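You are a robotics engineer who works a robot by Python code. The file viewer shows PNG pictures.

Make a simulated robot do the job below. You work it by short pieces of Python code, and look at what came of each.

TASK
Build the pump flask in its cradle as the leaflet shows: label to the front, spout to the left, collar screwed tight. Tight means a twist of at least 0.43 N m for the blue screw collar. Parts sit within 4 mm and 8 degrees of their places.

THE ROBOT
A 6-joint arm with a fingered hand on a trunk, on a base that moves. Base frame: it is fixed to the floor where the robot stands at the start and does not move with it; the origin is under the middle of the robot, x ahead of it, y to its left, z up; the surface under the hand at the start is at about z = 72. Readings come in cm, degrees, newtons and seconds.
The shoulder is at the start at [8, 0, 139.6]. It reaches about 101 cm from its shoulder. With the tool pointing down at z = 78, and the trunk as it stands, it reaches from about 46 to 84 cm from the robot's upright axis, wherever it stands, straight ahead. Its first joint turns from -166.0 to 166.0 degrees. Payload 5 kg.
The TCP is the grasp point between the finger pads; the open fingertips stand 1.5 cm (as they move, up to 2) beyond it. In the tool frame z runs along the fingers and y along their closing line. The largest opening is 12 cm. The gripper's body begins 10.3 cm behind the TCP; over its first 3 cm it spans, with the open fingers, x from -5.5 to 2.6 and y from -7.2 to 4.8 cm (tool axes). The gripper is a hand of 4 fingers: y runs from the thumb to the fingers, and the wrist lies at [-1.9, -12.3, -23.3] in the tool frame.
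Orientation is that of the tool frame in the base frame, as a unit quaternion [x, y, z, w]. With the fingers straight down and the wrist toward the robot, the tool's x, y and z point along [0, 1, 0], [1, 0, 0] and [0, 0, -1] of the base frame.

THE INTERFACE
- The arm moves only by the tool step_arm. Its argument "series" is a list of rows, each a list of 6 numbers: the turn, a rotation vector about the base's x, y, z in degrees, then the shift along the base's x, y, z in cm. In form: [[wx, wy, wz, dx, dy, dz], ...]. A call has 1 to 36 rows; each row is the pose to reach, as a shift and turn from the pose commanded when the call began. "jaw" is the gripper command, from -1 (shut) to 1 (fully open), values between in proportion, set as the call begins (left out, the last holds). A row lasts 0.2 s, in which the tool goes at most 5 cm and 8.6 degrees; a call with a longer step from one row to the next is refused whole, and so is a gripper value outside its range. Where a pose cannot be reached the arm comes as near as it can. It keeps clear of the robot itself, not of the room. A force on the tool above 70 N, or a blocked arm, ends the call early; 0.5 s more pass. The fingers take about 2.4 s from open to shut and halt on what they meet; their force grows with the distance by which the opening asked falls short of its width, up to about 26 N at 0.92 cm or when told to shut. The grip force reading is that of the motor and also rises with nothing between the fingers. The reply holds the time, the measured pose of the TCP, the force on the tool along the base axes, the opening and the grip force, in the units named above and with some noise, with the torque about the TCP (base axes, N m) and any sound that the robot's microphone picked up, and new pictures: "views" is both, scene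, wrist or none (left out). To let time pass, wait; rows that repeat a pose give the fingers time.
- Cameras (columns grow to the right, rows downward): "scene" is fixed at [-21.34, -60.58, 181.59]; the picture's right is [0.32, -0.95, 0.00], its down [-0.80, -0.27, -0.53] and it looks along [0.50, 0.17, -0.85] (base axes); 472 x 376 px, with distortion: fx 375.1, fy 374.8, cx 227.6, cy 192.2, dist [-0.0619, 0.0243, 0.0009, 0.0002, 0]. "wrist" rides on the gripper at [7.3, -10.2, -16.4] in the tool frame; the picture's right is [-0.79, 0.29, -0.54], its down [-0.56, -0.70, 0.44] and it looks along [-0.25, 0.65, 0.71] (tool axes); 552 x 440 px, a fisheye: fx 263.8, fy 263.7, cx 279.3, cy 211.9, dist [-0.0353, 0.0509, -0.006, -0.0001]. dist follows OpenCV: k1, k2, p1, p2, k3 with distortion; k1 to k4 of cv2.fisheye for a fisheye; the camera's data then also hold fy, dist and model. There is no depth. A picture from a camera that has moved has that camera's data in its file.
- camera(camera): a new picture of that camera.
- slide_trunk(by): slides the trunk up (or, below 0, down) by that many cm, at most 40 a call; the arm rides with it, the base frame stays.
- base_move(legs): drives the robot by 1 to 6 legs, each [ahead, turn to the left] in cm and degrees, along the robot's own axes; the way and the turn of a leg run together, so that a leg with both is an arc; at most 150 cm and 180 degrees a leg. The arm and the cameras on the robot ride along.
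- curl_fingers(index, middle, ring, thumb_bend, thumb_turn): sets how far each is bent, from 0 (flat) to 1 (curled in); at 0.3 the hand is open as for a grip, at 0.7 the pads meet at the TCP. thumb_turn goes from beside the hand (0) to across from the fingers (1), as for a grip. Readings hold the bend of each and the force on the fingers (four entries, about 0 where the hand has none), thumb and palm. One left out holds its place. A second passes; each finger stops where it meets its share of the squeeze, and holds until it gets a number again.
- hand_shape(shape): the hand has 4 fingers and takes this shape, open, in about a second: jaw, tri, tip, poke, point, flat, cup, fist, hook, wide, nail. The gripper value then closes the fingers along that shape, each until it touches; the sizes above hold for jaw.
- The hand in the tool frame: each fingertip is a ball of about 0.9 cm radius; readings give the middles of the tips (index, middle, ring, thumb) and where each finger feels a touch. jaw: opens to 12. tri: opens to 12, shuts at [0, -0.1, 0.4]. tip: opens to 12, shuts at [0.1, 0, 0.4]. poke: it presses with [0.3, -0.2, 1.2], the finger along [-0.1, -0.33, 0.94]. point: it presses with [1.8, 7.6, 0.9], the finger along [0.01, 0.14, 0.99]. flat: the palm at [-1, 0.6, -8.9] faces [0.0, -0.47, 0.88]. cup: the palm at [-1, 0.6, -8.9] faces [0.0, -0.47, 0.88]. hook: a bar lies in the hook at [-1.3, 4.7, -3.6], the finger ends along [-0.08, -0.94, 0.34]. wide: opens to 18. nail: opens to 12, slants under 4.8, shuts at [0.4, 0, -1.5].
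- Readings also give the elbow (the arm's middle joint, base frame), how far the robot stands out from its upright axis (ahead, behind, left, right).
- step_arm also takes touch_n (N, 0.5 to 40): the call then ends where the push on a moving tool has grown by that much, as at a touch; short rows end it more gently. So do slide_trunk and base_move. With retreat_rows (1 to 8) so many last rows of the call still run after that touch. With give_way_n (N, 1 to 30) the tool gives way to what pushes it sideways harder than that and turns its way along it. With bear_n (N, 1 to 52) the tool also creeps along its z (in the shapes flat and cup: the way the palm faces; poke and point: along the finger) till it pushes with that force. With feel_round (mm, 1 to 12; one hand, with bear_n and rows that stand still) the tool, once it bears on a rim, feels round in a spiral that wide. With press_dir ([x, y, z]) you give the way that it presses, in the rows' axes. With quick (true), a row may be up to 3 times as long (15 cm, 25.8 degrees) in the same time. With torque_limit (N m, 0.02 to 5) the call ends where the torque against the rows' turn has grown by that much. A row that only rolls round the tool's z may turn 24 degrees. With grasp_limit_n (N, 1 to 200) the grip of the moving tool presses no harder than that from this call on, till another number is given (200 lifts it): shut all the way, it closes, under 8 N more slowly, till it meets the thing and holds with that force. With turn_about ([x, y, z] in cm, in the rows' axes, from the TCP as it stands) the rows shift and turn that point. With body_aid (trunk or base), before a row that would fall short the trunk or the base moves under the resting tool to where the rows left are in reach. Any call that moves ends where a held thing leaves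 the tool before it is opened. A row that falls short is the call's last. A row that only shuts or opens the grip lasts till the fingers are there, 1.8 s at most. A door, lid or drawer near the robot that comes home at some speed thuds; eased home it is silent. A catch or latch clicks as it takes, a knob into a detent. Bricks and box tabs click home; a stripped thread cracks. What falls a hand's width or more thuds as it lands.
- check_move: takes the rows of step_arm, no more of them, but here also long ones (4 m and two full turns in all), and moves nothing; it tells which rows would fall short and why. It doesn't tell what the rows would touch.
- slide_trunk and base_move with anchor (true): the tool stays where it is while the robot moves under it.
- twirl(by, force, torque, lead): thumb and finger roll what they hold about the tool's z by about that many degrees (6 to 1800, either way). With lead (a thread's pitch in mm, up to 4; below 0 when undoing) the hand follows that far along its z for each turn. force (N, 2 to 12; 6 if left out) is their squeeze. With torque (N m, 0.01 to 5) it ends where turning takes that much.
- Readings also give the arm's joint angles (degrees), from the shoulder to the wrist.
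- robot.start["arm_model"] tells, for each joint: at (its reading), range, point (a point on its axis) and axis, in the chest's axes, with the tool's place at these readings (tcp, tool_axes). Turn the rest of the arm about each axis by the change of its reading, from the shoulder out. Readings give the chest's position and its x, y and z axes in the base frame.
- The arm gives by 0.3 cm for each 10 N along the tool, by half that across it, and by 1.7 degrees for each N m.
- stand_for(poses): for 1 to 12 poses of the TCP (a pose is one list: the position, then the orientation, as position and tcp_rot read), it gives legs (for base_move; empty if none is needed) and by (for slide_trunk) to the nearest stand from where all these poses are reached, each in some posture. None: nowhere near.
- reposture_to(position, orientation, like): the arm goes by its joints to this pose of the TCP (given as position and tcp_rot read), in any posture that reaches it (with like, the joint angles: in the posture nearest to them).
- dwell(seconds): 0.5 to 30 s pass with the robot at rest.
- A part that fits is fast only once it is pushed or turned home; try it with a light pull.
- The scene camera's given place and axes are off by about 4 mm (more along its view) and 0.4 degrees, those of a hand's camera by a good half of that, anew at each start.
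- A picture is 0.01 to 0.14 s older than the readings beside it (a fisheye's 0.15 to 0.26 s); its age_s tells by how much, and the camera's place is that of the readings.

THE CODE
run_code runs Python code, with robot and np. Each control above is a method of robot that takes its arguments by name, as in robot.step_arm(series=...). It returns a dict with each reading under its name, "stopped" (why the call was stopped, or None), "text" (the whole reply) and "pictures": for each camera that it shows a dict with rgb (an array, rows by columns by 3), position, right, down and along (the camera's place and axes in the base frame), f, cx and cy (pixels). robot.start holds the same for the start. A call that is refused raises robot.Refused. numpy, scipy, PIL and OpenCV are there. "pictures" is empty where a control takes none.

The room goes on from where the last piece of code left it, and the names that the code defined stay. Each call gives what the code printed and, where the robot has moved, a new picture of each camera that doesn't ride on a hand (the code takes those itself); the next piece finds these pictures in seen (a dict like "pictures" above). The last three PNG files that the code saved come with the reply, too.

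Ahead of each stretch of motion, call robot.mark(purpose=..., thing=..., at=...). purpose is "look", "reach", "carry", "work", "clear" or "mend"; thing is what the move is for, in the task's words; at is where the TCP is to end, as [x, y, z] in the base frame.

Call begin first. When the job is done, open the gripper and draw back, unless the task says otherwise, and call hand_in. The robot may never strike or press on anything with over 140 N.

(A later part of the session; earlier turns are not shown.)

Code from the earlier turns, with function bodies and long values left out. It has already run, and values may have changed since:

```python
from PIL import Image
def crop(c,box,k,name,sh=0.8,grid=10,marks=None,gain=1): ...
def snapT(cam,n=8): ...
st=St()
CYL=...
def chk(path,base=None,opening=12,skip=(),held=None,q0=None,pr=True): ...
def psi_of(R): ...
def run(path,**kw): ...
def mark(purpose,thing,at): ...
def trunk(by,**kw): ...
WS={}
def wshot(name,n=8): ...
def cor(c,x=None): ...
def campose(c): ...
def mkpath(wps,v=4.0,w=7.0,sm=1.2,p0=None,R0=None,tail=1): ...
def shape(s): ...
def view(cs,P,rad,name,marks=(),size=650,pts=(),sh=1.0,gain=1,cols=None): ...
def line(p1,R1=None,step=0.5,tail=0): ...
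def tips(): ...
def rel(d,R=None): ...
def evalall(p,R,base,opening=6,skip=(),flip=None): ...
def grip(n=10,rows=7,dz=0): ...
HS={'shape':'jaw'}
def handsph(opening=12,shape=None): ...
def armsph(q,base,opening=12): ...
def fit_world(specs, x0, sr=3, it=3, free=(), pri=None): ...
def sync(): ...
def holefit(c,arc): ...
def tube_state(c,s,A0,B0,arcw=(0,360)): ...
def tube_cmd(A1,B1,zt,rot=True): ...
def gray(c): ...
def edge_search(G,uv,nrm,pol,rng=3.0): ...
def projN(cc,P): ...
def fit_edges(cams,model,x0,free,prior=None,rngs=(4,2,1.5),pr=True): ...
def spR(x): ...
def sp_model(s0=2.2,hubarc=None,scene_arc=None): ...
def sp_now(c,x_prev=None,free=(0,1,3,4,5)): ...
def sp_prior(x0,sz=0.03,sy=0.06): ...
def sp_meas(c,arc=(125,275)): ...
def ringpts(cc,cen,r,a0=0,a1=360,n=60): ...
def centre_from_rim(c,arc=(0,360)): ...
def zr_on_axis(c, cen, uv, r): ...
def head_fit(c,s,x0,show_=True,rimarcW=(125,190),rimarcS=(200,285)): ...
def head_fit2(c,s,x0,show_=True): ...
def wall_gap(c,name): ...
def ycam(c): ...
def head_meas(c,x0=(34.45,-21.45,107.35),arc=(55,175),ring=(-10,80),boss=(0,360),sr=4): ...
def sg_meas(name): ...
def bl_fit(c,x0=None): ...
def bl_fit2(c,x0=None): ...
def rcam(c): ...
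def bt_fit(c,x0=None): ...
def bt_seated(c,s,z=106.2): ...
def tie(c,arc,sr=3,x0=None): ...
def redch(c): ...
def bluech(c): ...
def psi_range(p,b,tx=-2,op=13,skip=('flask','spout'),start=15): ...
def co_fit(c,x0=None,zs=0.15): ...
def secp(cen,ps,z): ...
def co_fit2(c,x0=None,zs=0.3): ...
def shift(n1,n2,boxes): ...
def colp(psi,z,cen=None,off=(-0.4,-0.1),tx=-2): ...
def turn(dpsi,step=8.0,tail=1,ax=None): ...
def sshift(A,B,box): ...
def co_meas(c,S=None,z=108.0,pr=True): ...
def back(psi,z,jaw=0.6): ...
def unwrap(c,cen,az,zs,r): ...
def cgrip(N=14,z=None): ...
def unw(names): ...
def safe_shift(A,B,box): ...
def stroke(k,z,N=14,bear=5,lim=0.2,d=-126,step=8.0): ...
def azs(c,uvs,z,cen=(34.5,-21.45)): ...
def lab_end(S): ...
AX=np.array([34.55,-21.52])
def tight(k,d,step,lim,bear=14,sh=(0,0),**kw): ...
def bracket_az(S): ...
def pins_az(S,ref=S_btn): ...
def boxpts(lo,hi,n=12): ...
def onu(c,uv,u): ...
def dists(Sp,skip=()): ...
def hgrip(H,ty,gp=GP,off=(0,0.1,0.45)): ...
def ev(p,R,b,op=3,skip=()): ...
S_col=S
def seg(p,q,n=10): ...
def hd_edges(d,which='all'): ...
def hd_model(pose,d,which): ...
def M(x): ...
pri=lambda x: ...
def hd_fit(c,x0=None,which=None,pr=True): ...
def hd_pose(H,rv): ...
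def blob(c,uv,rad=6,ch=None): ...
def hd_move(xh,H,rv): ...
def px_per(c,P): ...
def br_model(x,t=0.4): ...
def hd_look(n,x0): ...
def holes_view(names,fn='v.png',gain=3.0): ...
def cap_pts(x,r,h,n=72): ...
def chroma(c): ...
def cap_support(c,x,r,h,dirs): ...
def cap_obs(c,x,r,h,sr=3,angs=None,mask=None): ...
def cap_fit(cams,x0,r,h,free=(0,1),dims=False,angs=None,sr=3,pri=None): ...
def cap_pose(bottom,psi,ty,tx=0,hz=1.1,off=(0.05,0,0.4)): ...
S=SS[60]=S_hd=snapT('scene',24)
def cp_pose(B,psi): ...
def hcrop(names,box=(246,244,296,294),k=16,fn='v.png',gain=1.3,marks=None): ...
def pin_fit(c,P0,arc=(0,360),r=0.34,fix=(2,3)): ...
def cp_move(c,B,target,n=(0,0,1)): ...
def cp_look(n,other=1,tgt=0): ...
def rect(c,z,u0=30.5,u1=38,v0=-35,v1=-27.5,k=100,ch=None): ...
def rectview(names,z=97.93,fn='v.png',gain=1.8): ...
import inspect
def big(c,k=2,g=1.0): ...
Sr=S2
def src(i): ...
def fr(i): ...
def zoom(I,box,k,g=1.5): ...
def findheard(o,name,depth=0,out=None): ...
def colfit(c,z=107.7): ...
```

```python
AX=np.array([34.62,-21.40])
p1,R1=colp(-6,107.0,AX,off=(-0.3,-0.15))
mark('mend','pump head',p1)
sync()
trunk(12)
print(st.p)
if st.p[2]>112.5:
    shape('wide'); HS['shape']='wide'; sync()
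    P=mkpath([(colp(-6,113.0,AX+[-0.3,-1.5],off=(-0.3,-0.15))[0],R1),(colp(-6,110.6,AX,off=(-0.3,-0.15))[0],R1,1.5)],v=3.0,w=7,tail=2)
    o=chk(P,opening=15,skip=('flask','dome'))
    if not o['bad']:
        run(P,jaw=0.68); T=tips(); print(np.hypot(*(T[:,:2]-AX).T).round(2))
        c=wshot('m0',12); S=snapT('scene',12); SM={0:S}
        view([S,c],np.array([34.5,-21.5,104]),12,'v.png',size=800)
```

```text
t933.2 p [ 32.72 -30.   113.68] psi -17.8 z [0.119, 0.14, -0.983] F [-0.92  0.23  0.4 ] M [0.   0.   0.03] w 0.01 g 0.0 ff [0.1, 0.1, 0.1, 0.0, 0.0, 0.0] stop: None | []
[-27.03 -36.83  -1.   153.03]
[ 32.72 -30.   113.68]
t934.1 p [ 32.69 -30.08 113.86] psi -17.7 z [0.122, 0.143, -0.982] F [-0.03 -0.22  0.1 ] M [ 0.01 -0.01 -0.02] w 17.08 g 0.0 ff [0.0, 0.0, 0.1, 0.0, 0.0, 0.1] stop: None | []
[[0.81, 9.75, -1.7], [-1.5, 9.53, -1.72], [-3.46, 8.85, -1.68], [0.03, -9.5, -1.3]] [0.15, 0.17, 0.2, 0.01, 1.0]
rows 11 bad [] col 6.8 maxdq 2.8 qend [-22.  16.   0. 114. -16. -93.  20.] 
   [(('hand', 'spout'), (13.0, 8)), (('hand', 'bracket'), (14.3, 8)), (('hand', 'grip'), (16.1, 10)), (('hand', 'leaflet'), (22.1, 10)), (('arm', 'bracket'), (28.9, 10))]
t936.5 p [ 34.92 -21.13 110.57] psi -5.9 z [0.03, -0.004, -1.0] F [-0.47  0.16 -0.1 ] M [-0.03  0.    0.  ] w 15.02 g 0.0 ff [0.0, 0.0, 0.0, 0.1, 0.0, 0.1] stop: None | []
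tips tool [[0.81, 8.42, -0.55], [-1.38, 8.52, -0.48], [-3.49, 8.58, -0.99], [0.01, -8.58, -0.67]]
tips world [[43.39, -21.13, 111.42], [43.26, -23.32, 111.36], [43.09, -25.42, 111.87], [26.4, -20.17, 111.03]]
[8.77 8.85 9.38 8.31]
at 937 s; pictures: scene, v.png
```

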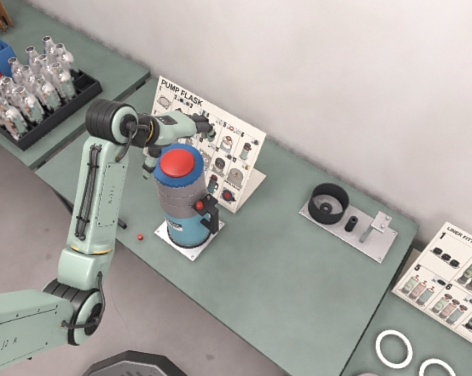

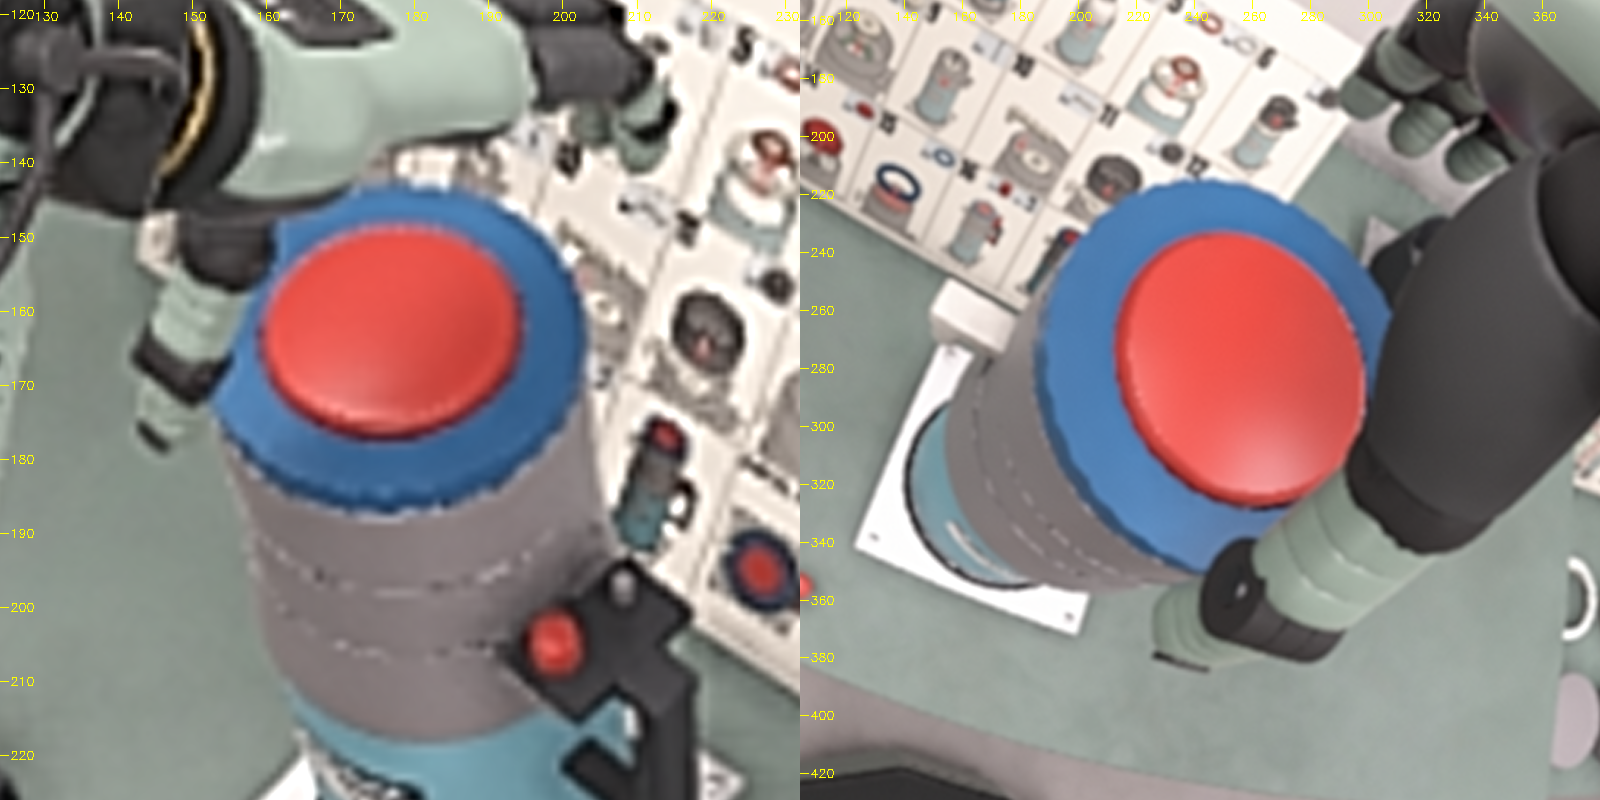

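```python
x,Rm,C,E=co_meas(c,S,107.7)
pc,Rc=campose(cor(c)); print(pc,st.p,st.cp, 'centre in tool',(Rc.T@(x[:3]-pc)).round(2))
for k in ('co_46','co_47','co_43'):
    try:
        x_,_,_,_=co_meas(WS[k],None,107.7); pc_,Rc_=campose(cor(WS[k])); print(k,'centre in tool',(Rc_.T@(x_[:3]-pc_)).round(2))
    except Exception as e: print(e)
view([S,c],np.array([34.5,-21.5,106]),9,'v.png',size=800,pts=E)
print(lab_end(S))
```

```text
fit [ 34.66 -21.24 107.54   0.92   0.34] [] normal [0.006, -0.016, 1.0] [(34, 0.65), (17, 0.26), (16, 1.16), (60, 0.11)]
[ 34.86 -20.98 110.79] [ 34.92 -21.13 110.57] [ 34.8  -21.12 110.6 ] centre in tool [-0.27 -0.26  3.25]
fit [ 34.66 -21.74 107.39  -1.47  -0.39] [] normal [-0.007, 0.026, 1.0] [(47, 0.12), (16, 0.24), (13, 0.25)]
co_46 centre in tool [-0.65  0.17 -0.01]
fit [ 34.75 -21.69 107.41  -1.02  -0.3 ] [] normal [-0.005, 0.018, 1.0] [(47, 0.12), (16, 0.25), (14, 0.44)]
co_47 centre in tool [-0.66  0.16  0.09]
fit [ 34.62 -21.47 107.65  -0.55  -0.22] [] normal [-0.004, 0.01, 1.0] [(47, 0.13), (17, 0.24), (13, 0.4)]
co_43 centre in tool [-0.39  0.26 -0.27]
210.8
at 937 s; pictures: v.png
```

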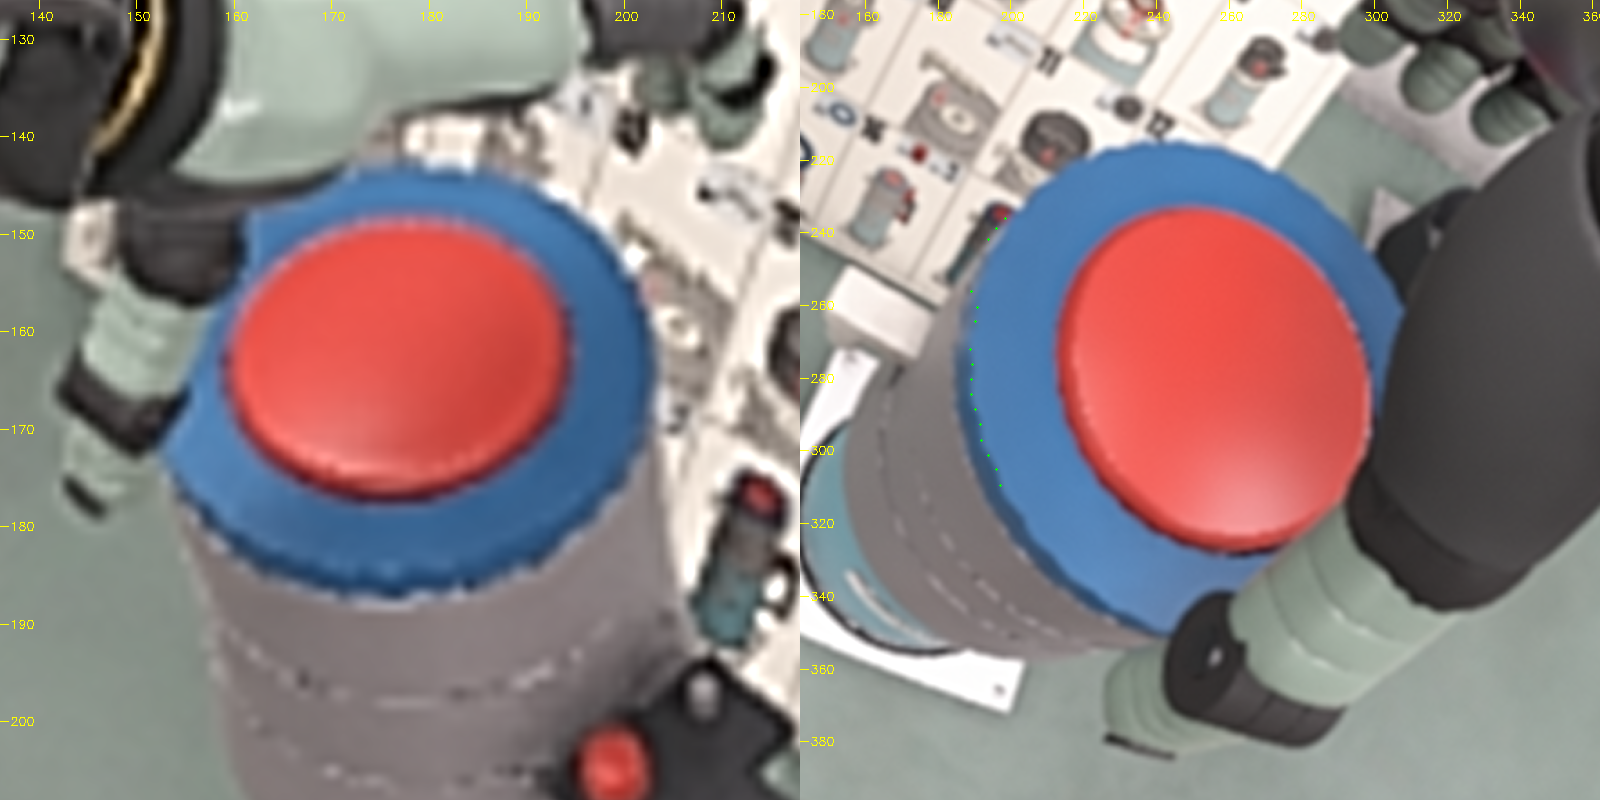

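```python
p1=st.cp+[0.02,-0.02,-3.6]
run(line(p1,step=0.9,tail=1),jaw=0.6)
r=run([(p1,st.cR)]*6,jaw=-1,grasp_limit_n=18); T=tips(); print(np.hypot(*(T[:,:2]-AX).T).round(2)); print(st.r.get('touch'),st.r.get('mean force'))
c=wshot('m1',12); S=snapT('scene',16); SM[1]=S
view([S,c],np.array([34.5,-21.5,100]),14,'v.png',size=800)
```

```text
t937.8 p [ 34.75 -21.17 107.16] psi -5.9 z [0.032, -0.005, -0.999] F [-0.41 -0.03 -0.4 ] M [0.04 0.   0.  ] w 14.53 g 0.0 ff [0.0, 0.0, 0.1, 0.1, 0.0, 0.1] stop: None | []
t940.0 p [ 34.71 -21.17 107.11] psi -6.0 z [0.027, -0.004, -1.0] F [-2.47  0.15  3.5 ] M [0.07 0.18 0.03] w 11.41 g 17.8 ff [13.9, 6.0, 0.6, 0.0, 23.2, 0.0] stop: None | []
tips tool [[0.77, 7.21, 0.4], [-1.48, 6.91, 0.51], [-3.56, 6.34, 0.0], [0.06, -7.18, 0.15]]
tips world [[41.98, -21.14, 106.95], [41.45, -23.35, 106.83], [40.66, -25.36, 107.33], [27.59, -20.37, 106.81]]
[7.36 7.1  7.22 7.1 ]
[[0.69, 6.2, -0.26], [-1.42, 6.24, 0.54], [-3.2, 5.58, -0.03], [0.03, -6.28, -0.59]] [-0.35, 0.45, 1.21]
at 940 s; pictures: scene, v.png
```

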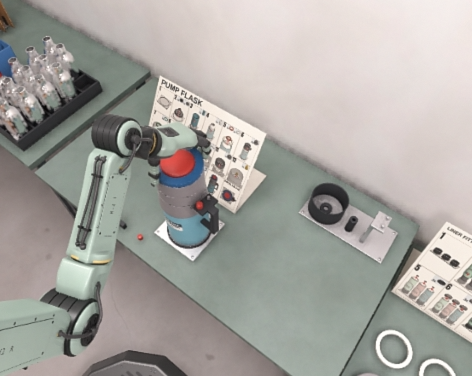

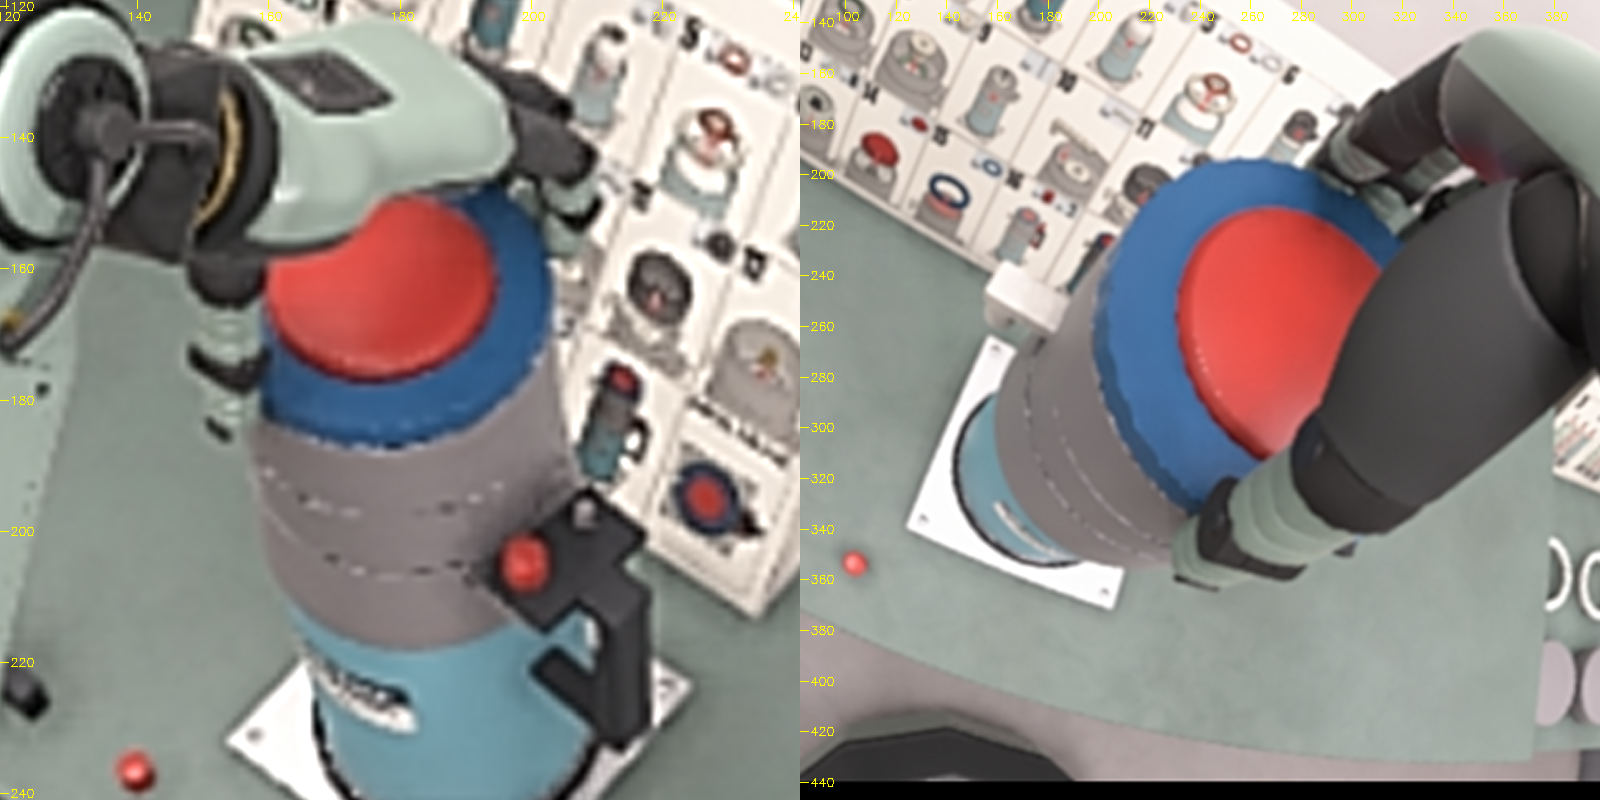

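```python
z0=st.p[2]; P0=st.cp.copy(); R0=st.cR.copy()
r=run([rel([0,0,z]) for z in (0.15,0.3,0.45,0.6,0.6,0.6,0.6)]); print('rose',round(st.p[2]-z0,2),st.r.get('mean force'),st.r.get('touch'))
c=wshot('m2',12); S=snapT('scene',16); SM[2]=S
def scmp(a,b,box=(140,140,230,262),k=6.5,fn='v.png',g=1.1):
    d=dict(b); d['rgb']=np.clip(128+2.5*(b['rgb'].astype(float)-a['rgb']),0,255)
    Image.fromarray(np.hstack([crop(x,box,k,None,sh=0.8,grid=10,gain=gg) for x,gg in ((a,g),(b,g),(d,1))])).save(fn)
scmp(SM[1],SM[2])
Image.fromarray(np.hstack([crop(cor(WS[n]),(125,220,265,380),5.5,None,sh=0.8,grid=10,gain=1.3) for n in ('m1','m2')])).save('w.png')
```

```text
t941.5 p [ 34.81 -21.06 107.5 ] psi -5.9 z [0.026, -0.003, -1.0] F [-1.21 -0.5  -2.1 ] M [ 0.07  0.08 -0.01] w 11.45 g 18.3 ff [12.7, 6.1, 1.2, 0.1, 21.4, 0.0] stop: None | []
rose 0.39 [-1.37, 0.49, -1.95] [[0.73, 6.14, -0.22], [-1.3, 6.19, 0.52], [-3.28, 5.63, 0.1], [-0.09, -6.37, -0.54]]
at 942 s; pictures: scene, v.png, w.png
```

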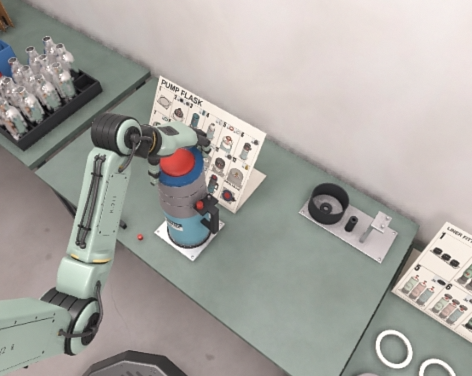

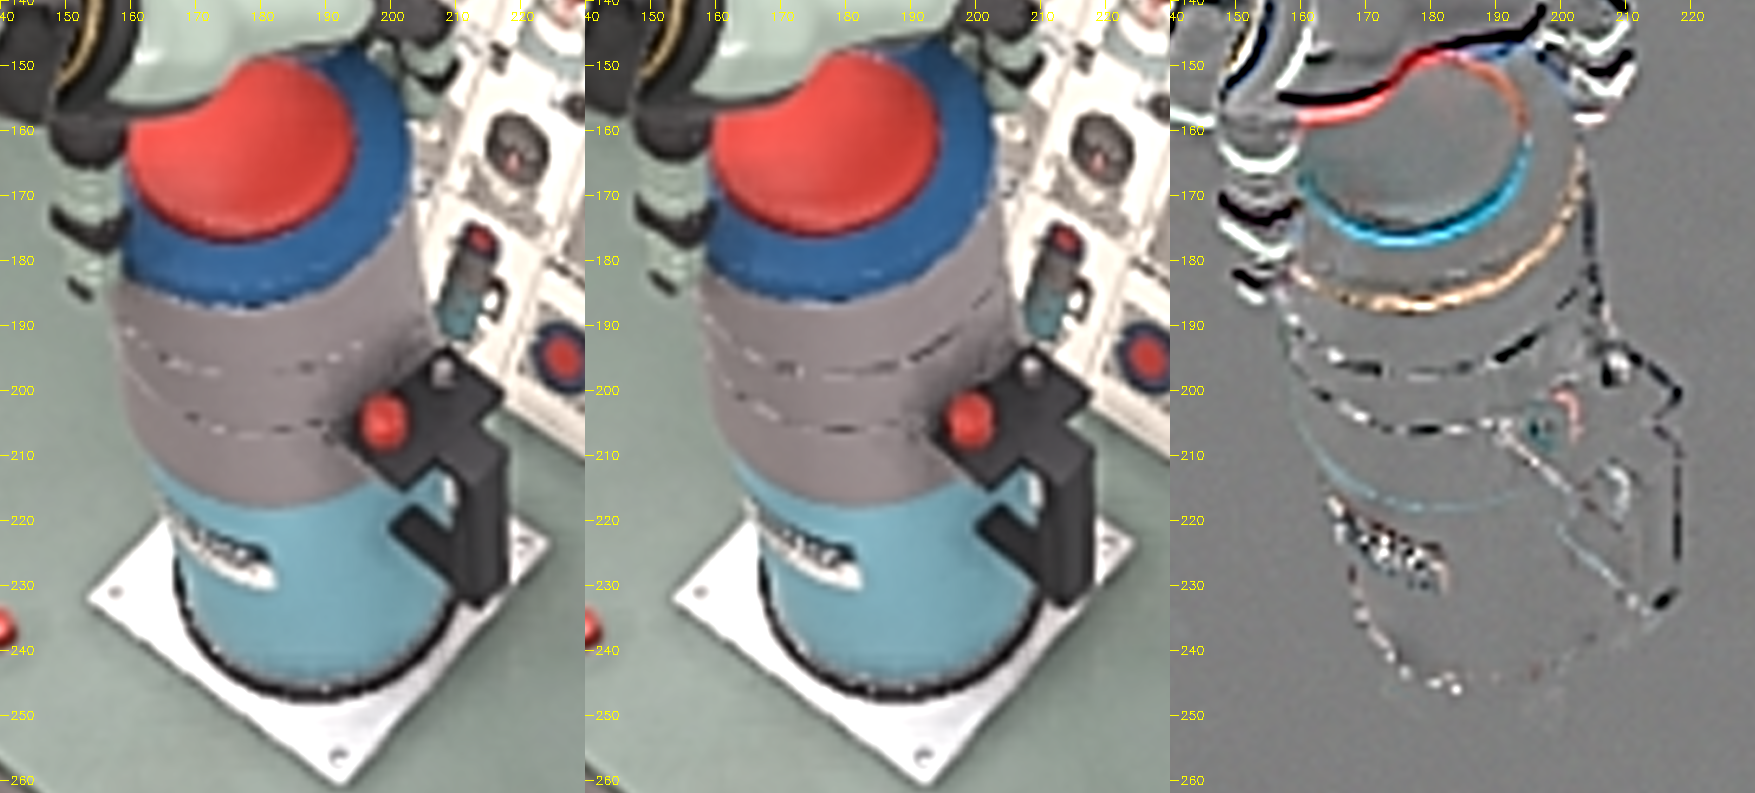

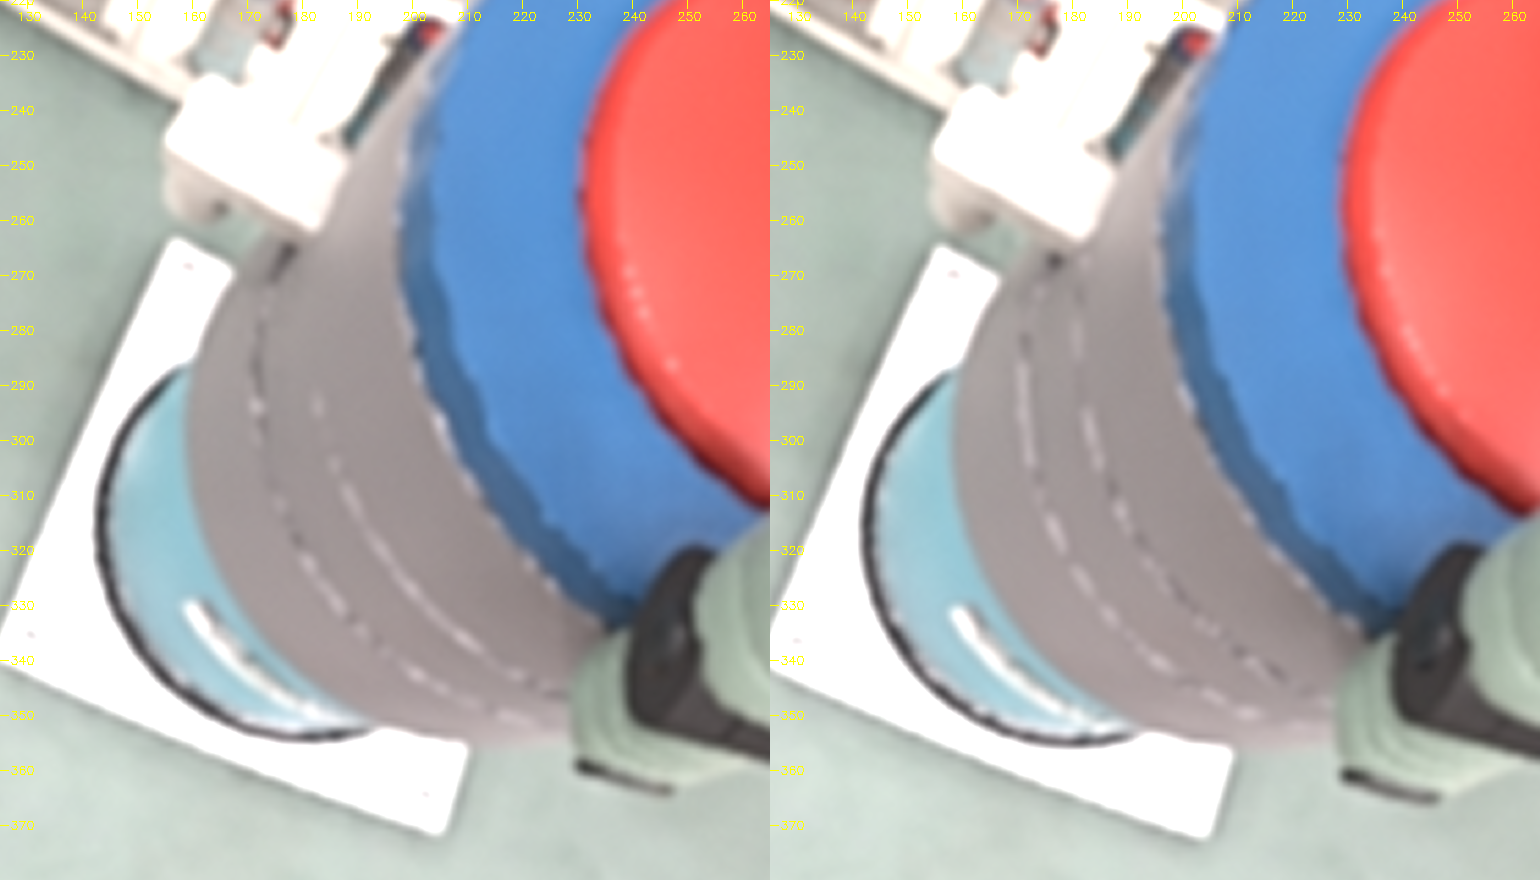

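```python
p1=st.cp+[-0.06,0.0,0.7]
r=run(line(p1,step=0.25,tail=3),touch_n=7); print('rose',round(st.p[2]-z0,2),st.r.get('mean force'),st.r.get('touch'))
c=wshot('m3',12); S=snapT('scene',16); SM[3]=S
scmp(SM[1],SM[3])
Image.fromarray(np.hstack([crop(cor(WS[n]),(125,220,265,380),5.5,None,sh=0.8,grid=10,gain=1.3) for n in ('m1','m3')])).save('w.png')
```

```text
t942.9 p [ 34.83 -21.4  108.15] psi -6.1 z [0.032, -0.005, -0.999] F [ 0.73  0.34 -2.2 ] M [-0.    0.01  0.  ] w 11.45 g 17.9 ff [12.9, 6.3, 1.2, 0.0, 20.5, 0.1] stop: None | []
rose 1.04 [-0.03, 0.16, -2.46] [[0.79, 6.23, -0.16], [-1.26, 6.21, 0.51], [-3.26, 5.64, 0.07], [-0.05, -6.37, -0.52]]
at 943 s; pictures: scene, v.png, w.png
```

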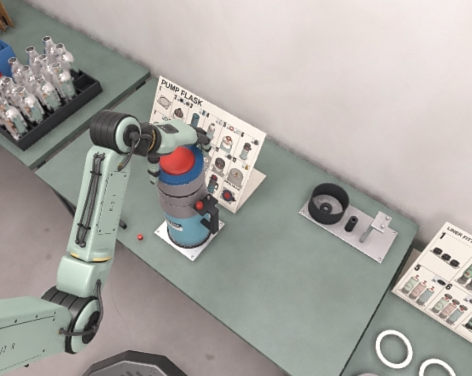

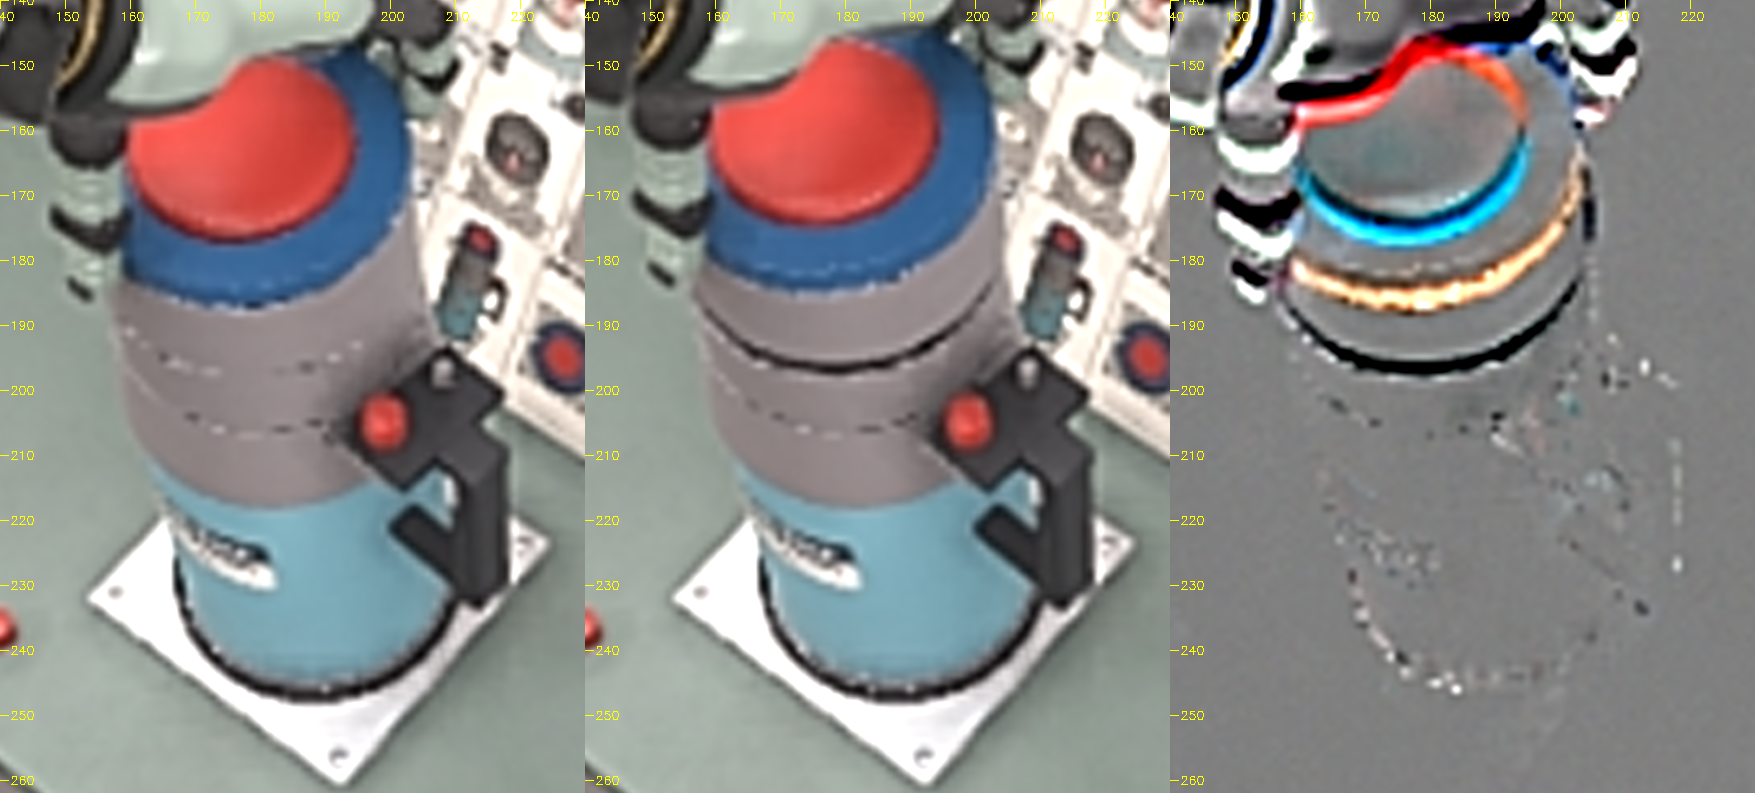

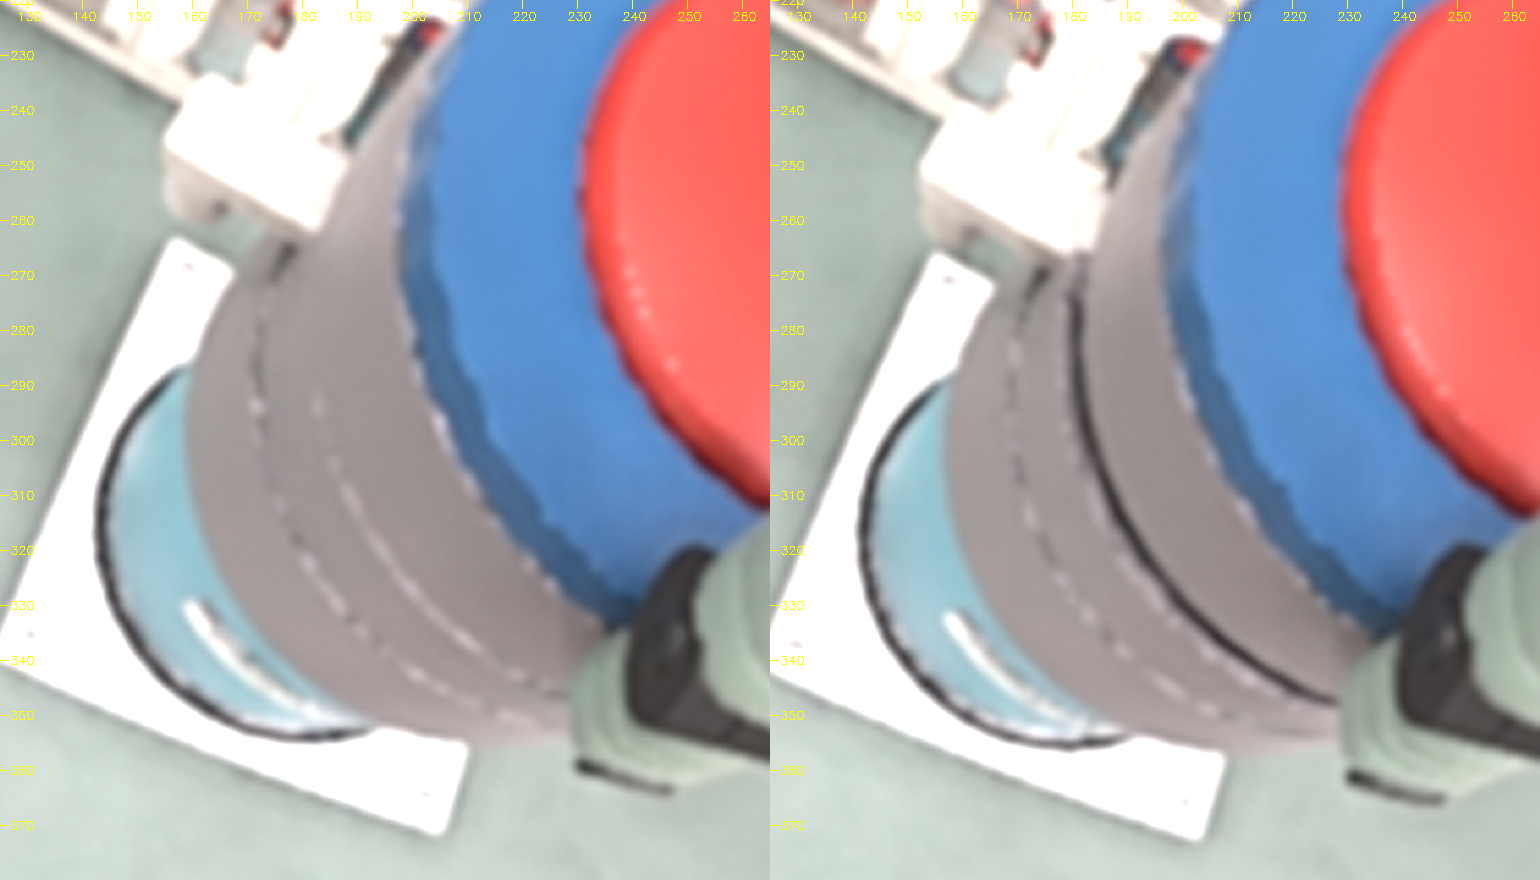

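```python
p1=st.cp+[0,0.0,0.9]
r=run(line(p1,step=0.3,tail=3),touch_n=6); print('rose',round(st.p[2]-z0,2),st.r.get('mean force'),st.r.get('touch'))
c=wshot('m4',12); S=snapT('scene',16); SM[4]=S
scmp(SM[1],SM[4])
Image.fromarray(np.hstack([crop(cor(WS[n]),(125,220,265,380),5.5,None,sh=0.8,grid=10,gain=1.1) for n in ('m1','m4')])).save('w.png')
```

```text
t944.5 p [ 34.75 -21.01 109.18] psi -6.1 z [0.032, -0.005, -0.999] F [ 1.24  0.4  -2.2 ] M [ 0.01 -0.01  0.03] w 11.42 g 18.0 ff [15.6, 5.6, 1.1, 0.1, 21.7, 0.0] stop: None | []
rose 2.07 [0.1, -0.13, -1.8] [[0.68, 6.15, 0.0], [-1.38, 6.08, 0.57], [-3.32, 5.54, -0.03], [-0.08, -6.52, -0.42]]
at 945 s; pictures: scene, v.png, w.png
```

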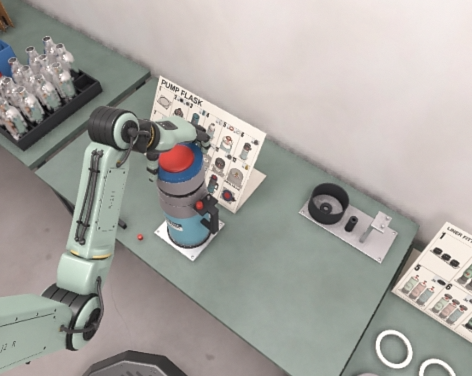

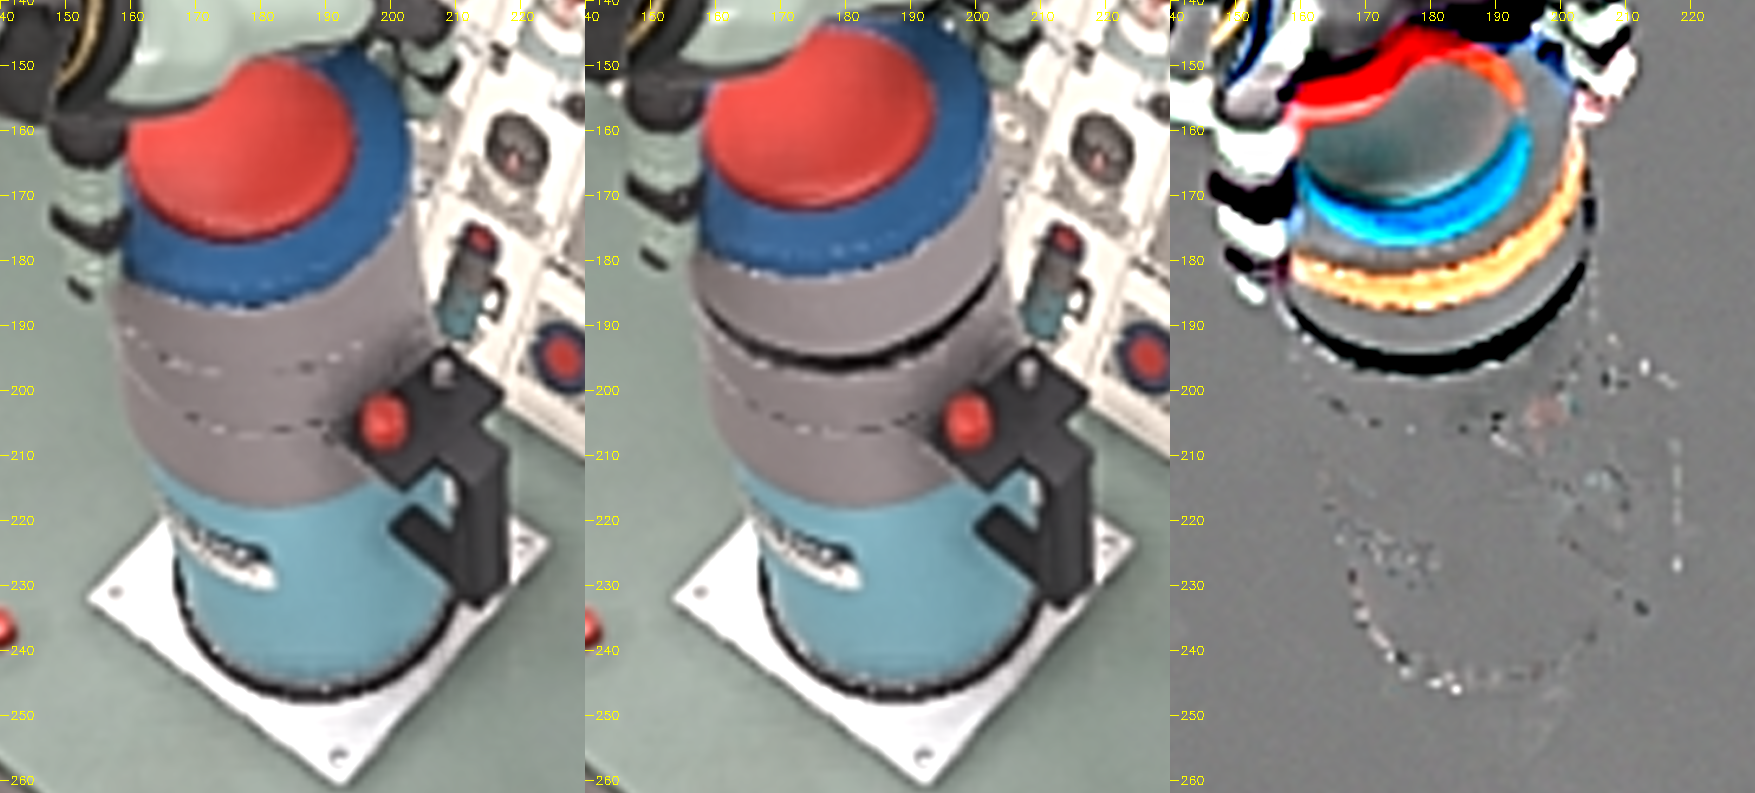

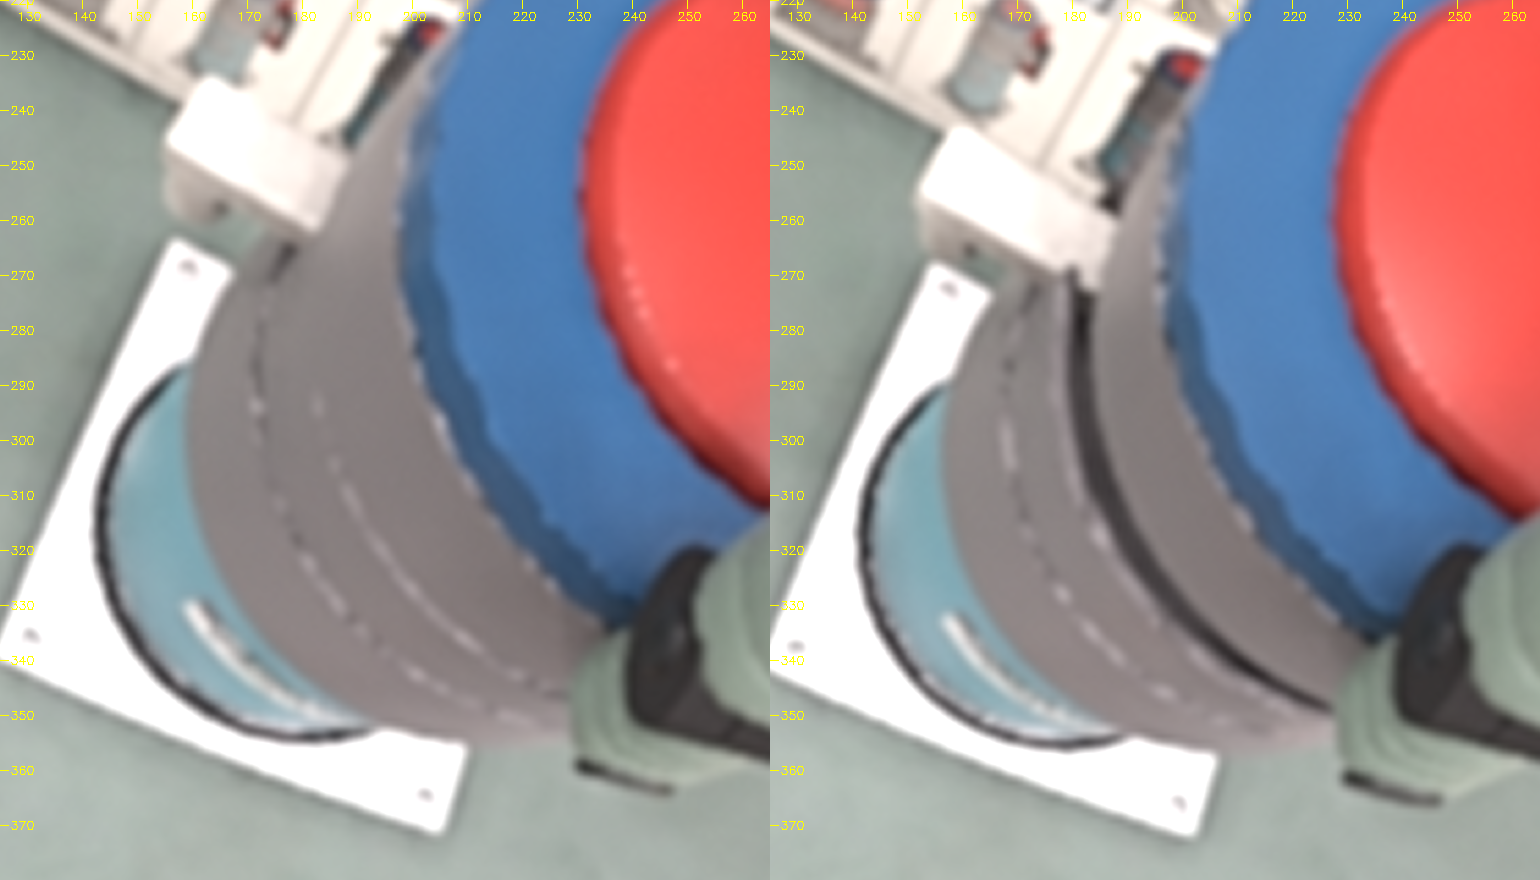

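```python
p1=st.cp.copy(); p1[2]=P0[2]-0.3
r=run(line(p1,step=0.25,tail=0),touch_n=5.5); print('height',round(st.p[2]-z0,2),st.r.get('touch'))
c=wshot('m5',8); S=snapT('scene',12); SM[5]=S
scmp(SM[1],SM[5])
```

```text
t946.8 p [ 34.73 -21.07 107.72] psi -5.9 z [0.029, -0.005, -1.0] F [-0.13 -0.25  0.2 ] M [0.01 0.07 0.01] w 11.33 g 17.9 ff [16.1, 6.0, 1.1, 0.0, 23.2, 0.0] stop: stopped in row 9: the force on the tool changed by as much as was asked; the commanded pose now lies on the row's line, as far along as the tool got | []
height 0.61 [[0.66, 6.11, 0.15], [-1.31, 6.1, 0.54], [-3.3, 5.5, 0.08], [0.01, -6.41, -0.42]]
at 947 s; pictures: scene, v.png
```

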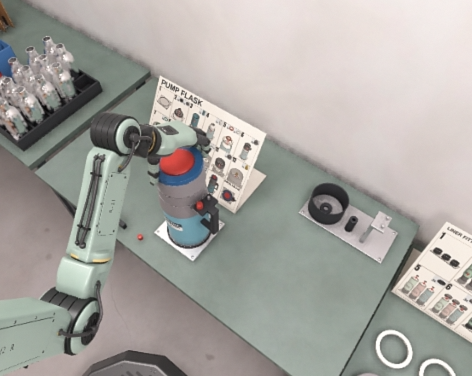

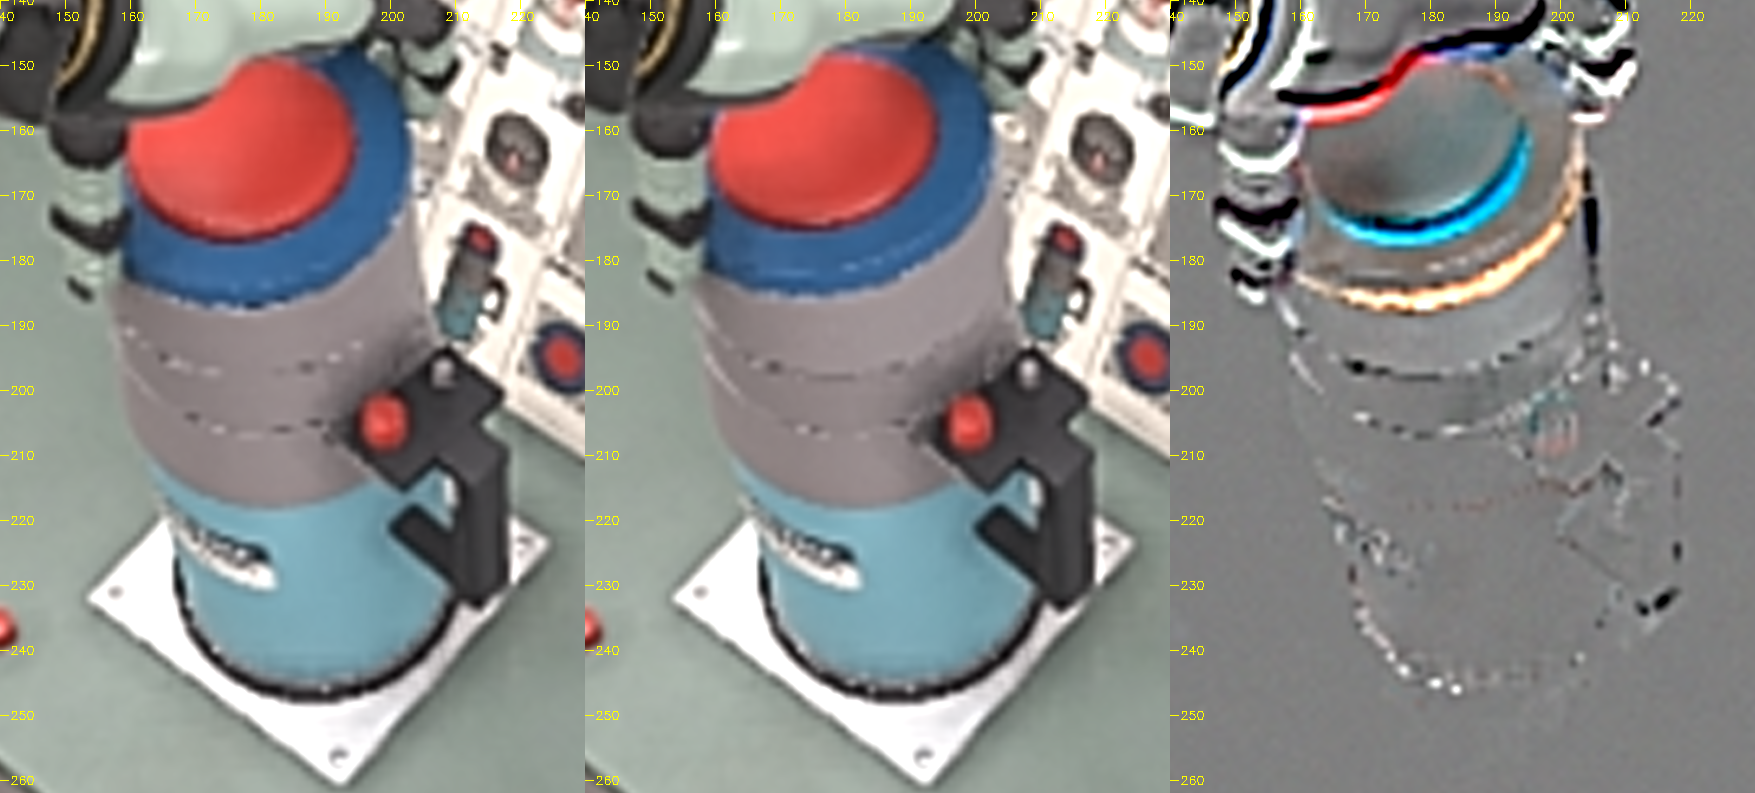

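```python
def co_meas2(c,S,z):
    a=psi_of(c['R'])-84; cb=bluech(c)
    W=[(cb,0,4.41,'e+',(a+150,a+240)),(cb,0,6.41,'e-',[(a+95,a+150)]),(c,0,6.41,'e-',[(a+170,a+240)]),(bluech(S),0,4.41,'e+',(175,310)),(bluech(S),-1.15,6.5,'e-',(195,290))]
    return fit_world(W,np.r_[34.6,-21.4,z,0,0],sr=4,it=4,pri=lambda x:[x[3]/8,x[4]/8])
for k,z in ((1,107.7),(3,108.5),(4,109.4),(5,108.0)):
    x,Rm,C,E=co_meas2(WS['m%d'%k],SM[k],z)
view([SM[5],WS['m5']],np.array([34.5,-21.5,104]),9,'v.png',size=850,pts=E,marks=np.vstack(C))
Image.fromarray(np.hstack([crop(cor(WS[n]),(145,190,275,380),4.2,None,sh=0.8,grid=10,gain=1.2) for n in ('m1','m4','m5')])).save('w.png')
```

```text
fit [ 34.67 -21.3  107.72   1.82   1.84] [] normal [0.032, -0.032, 0.999] [(30, 0.13), (19, 0.79), (16, 0.68), (45, 0.24), (32, 0.25)]
fit [ 34.75 -21.21 108.52   1.82   1.97] [] normal [0.034, -0.032, 0.999] [(30, 0.13), (19, 1.15), (18, 0.62), (45, 0.15), (32, 0.25)]
fit [ 34.56 -21.32 109.5   -4.67   2.26] [] normal [0.039, 0.081, 0.996] [(30, 0.13), (19, 0.35), (16, 0.86), (45, 0.24), (32, 0.2)]
fit [ 34.66 -21.2  107.93  -5.66   2.52] [] normal [0.044, 0.099, 0.994] [(30, 0.14), (19, 0.56), (18, 0.5), (45, 0.13), (32, 0.13)]
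at 947 s; pictures: v.png, w.png
```

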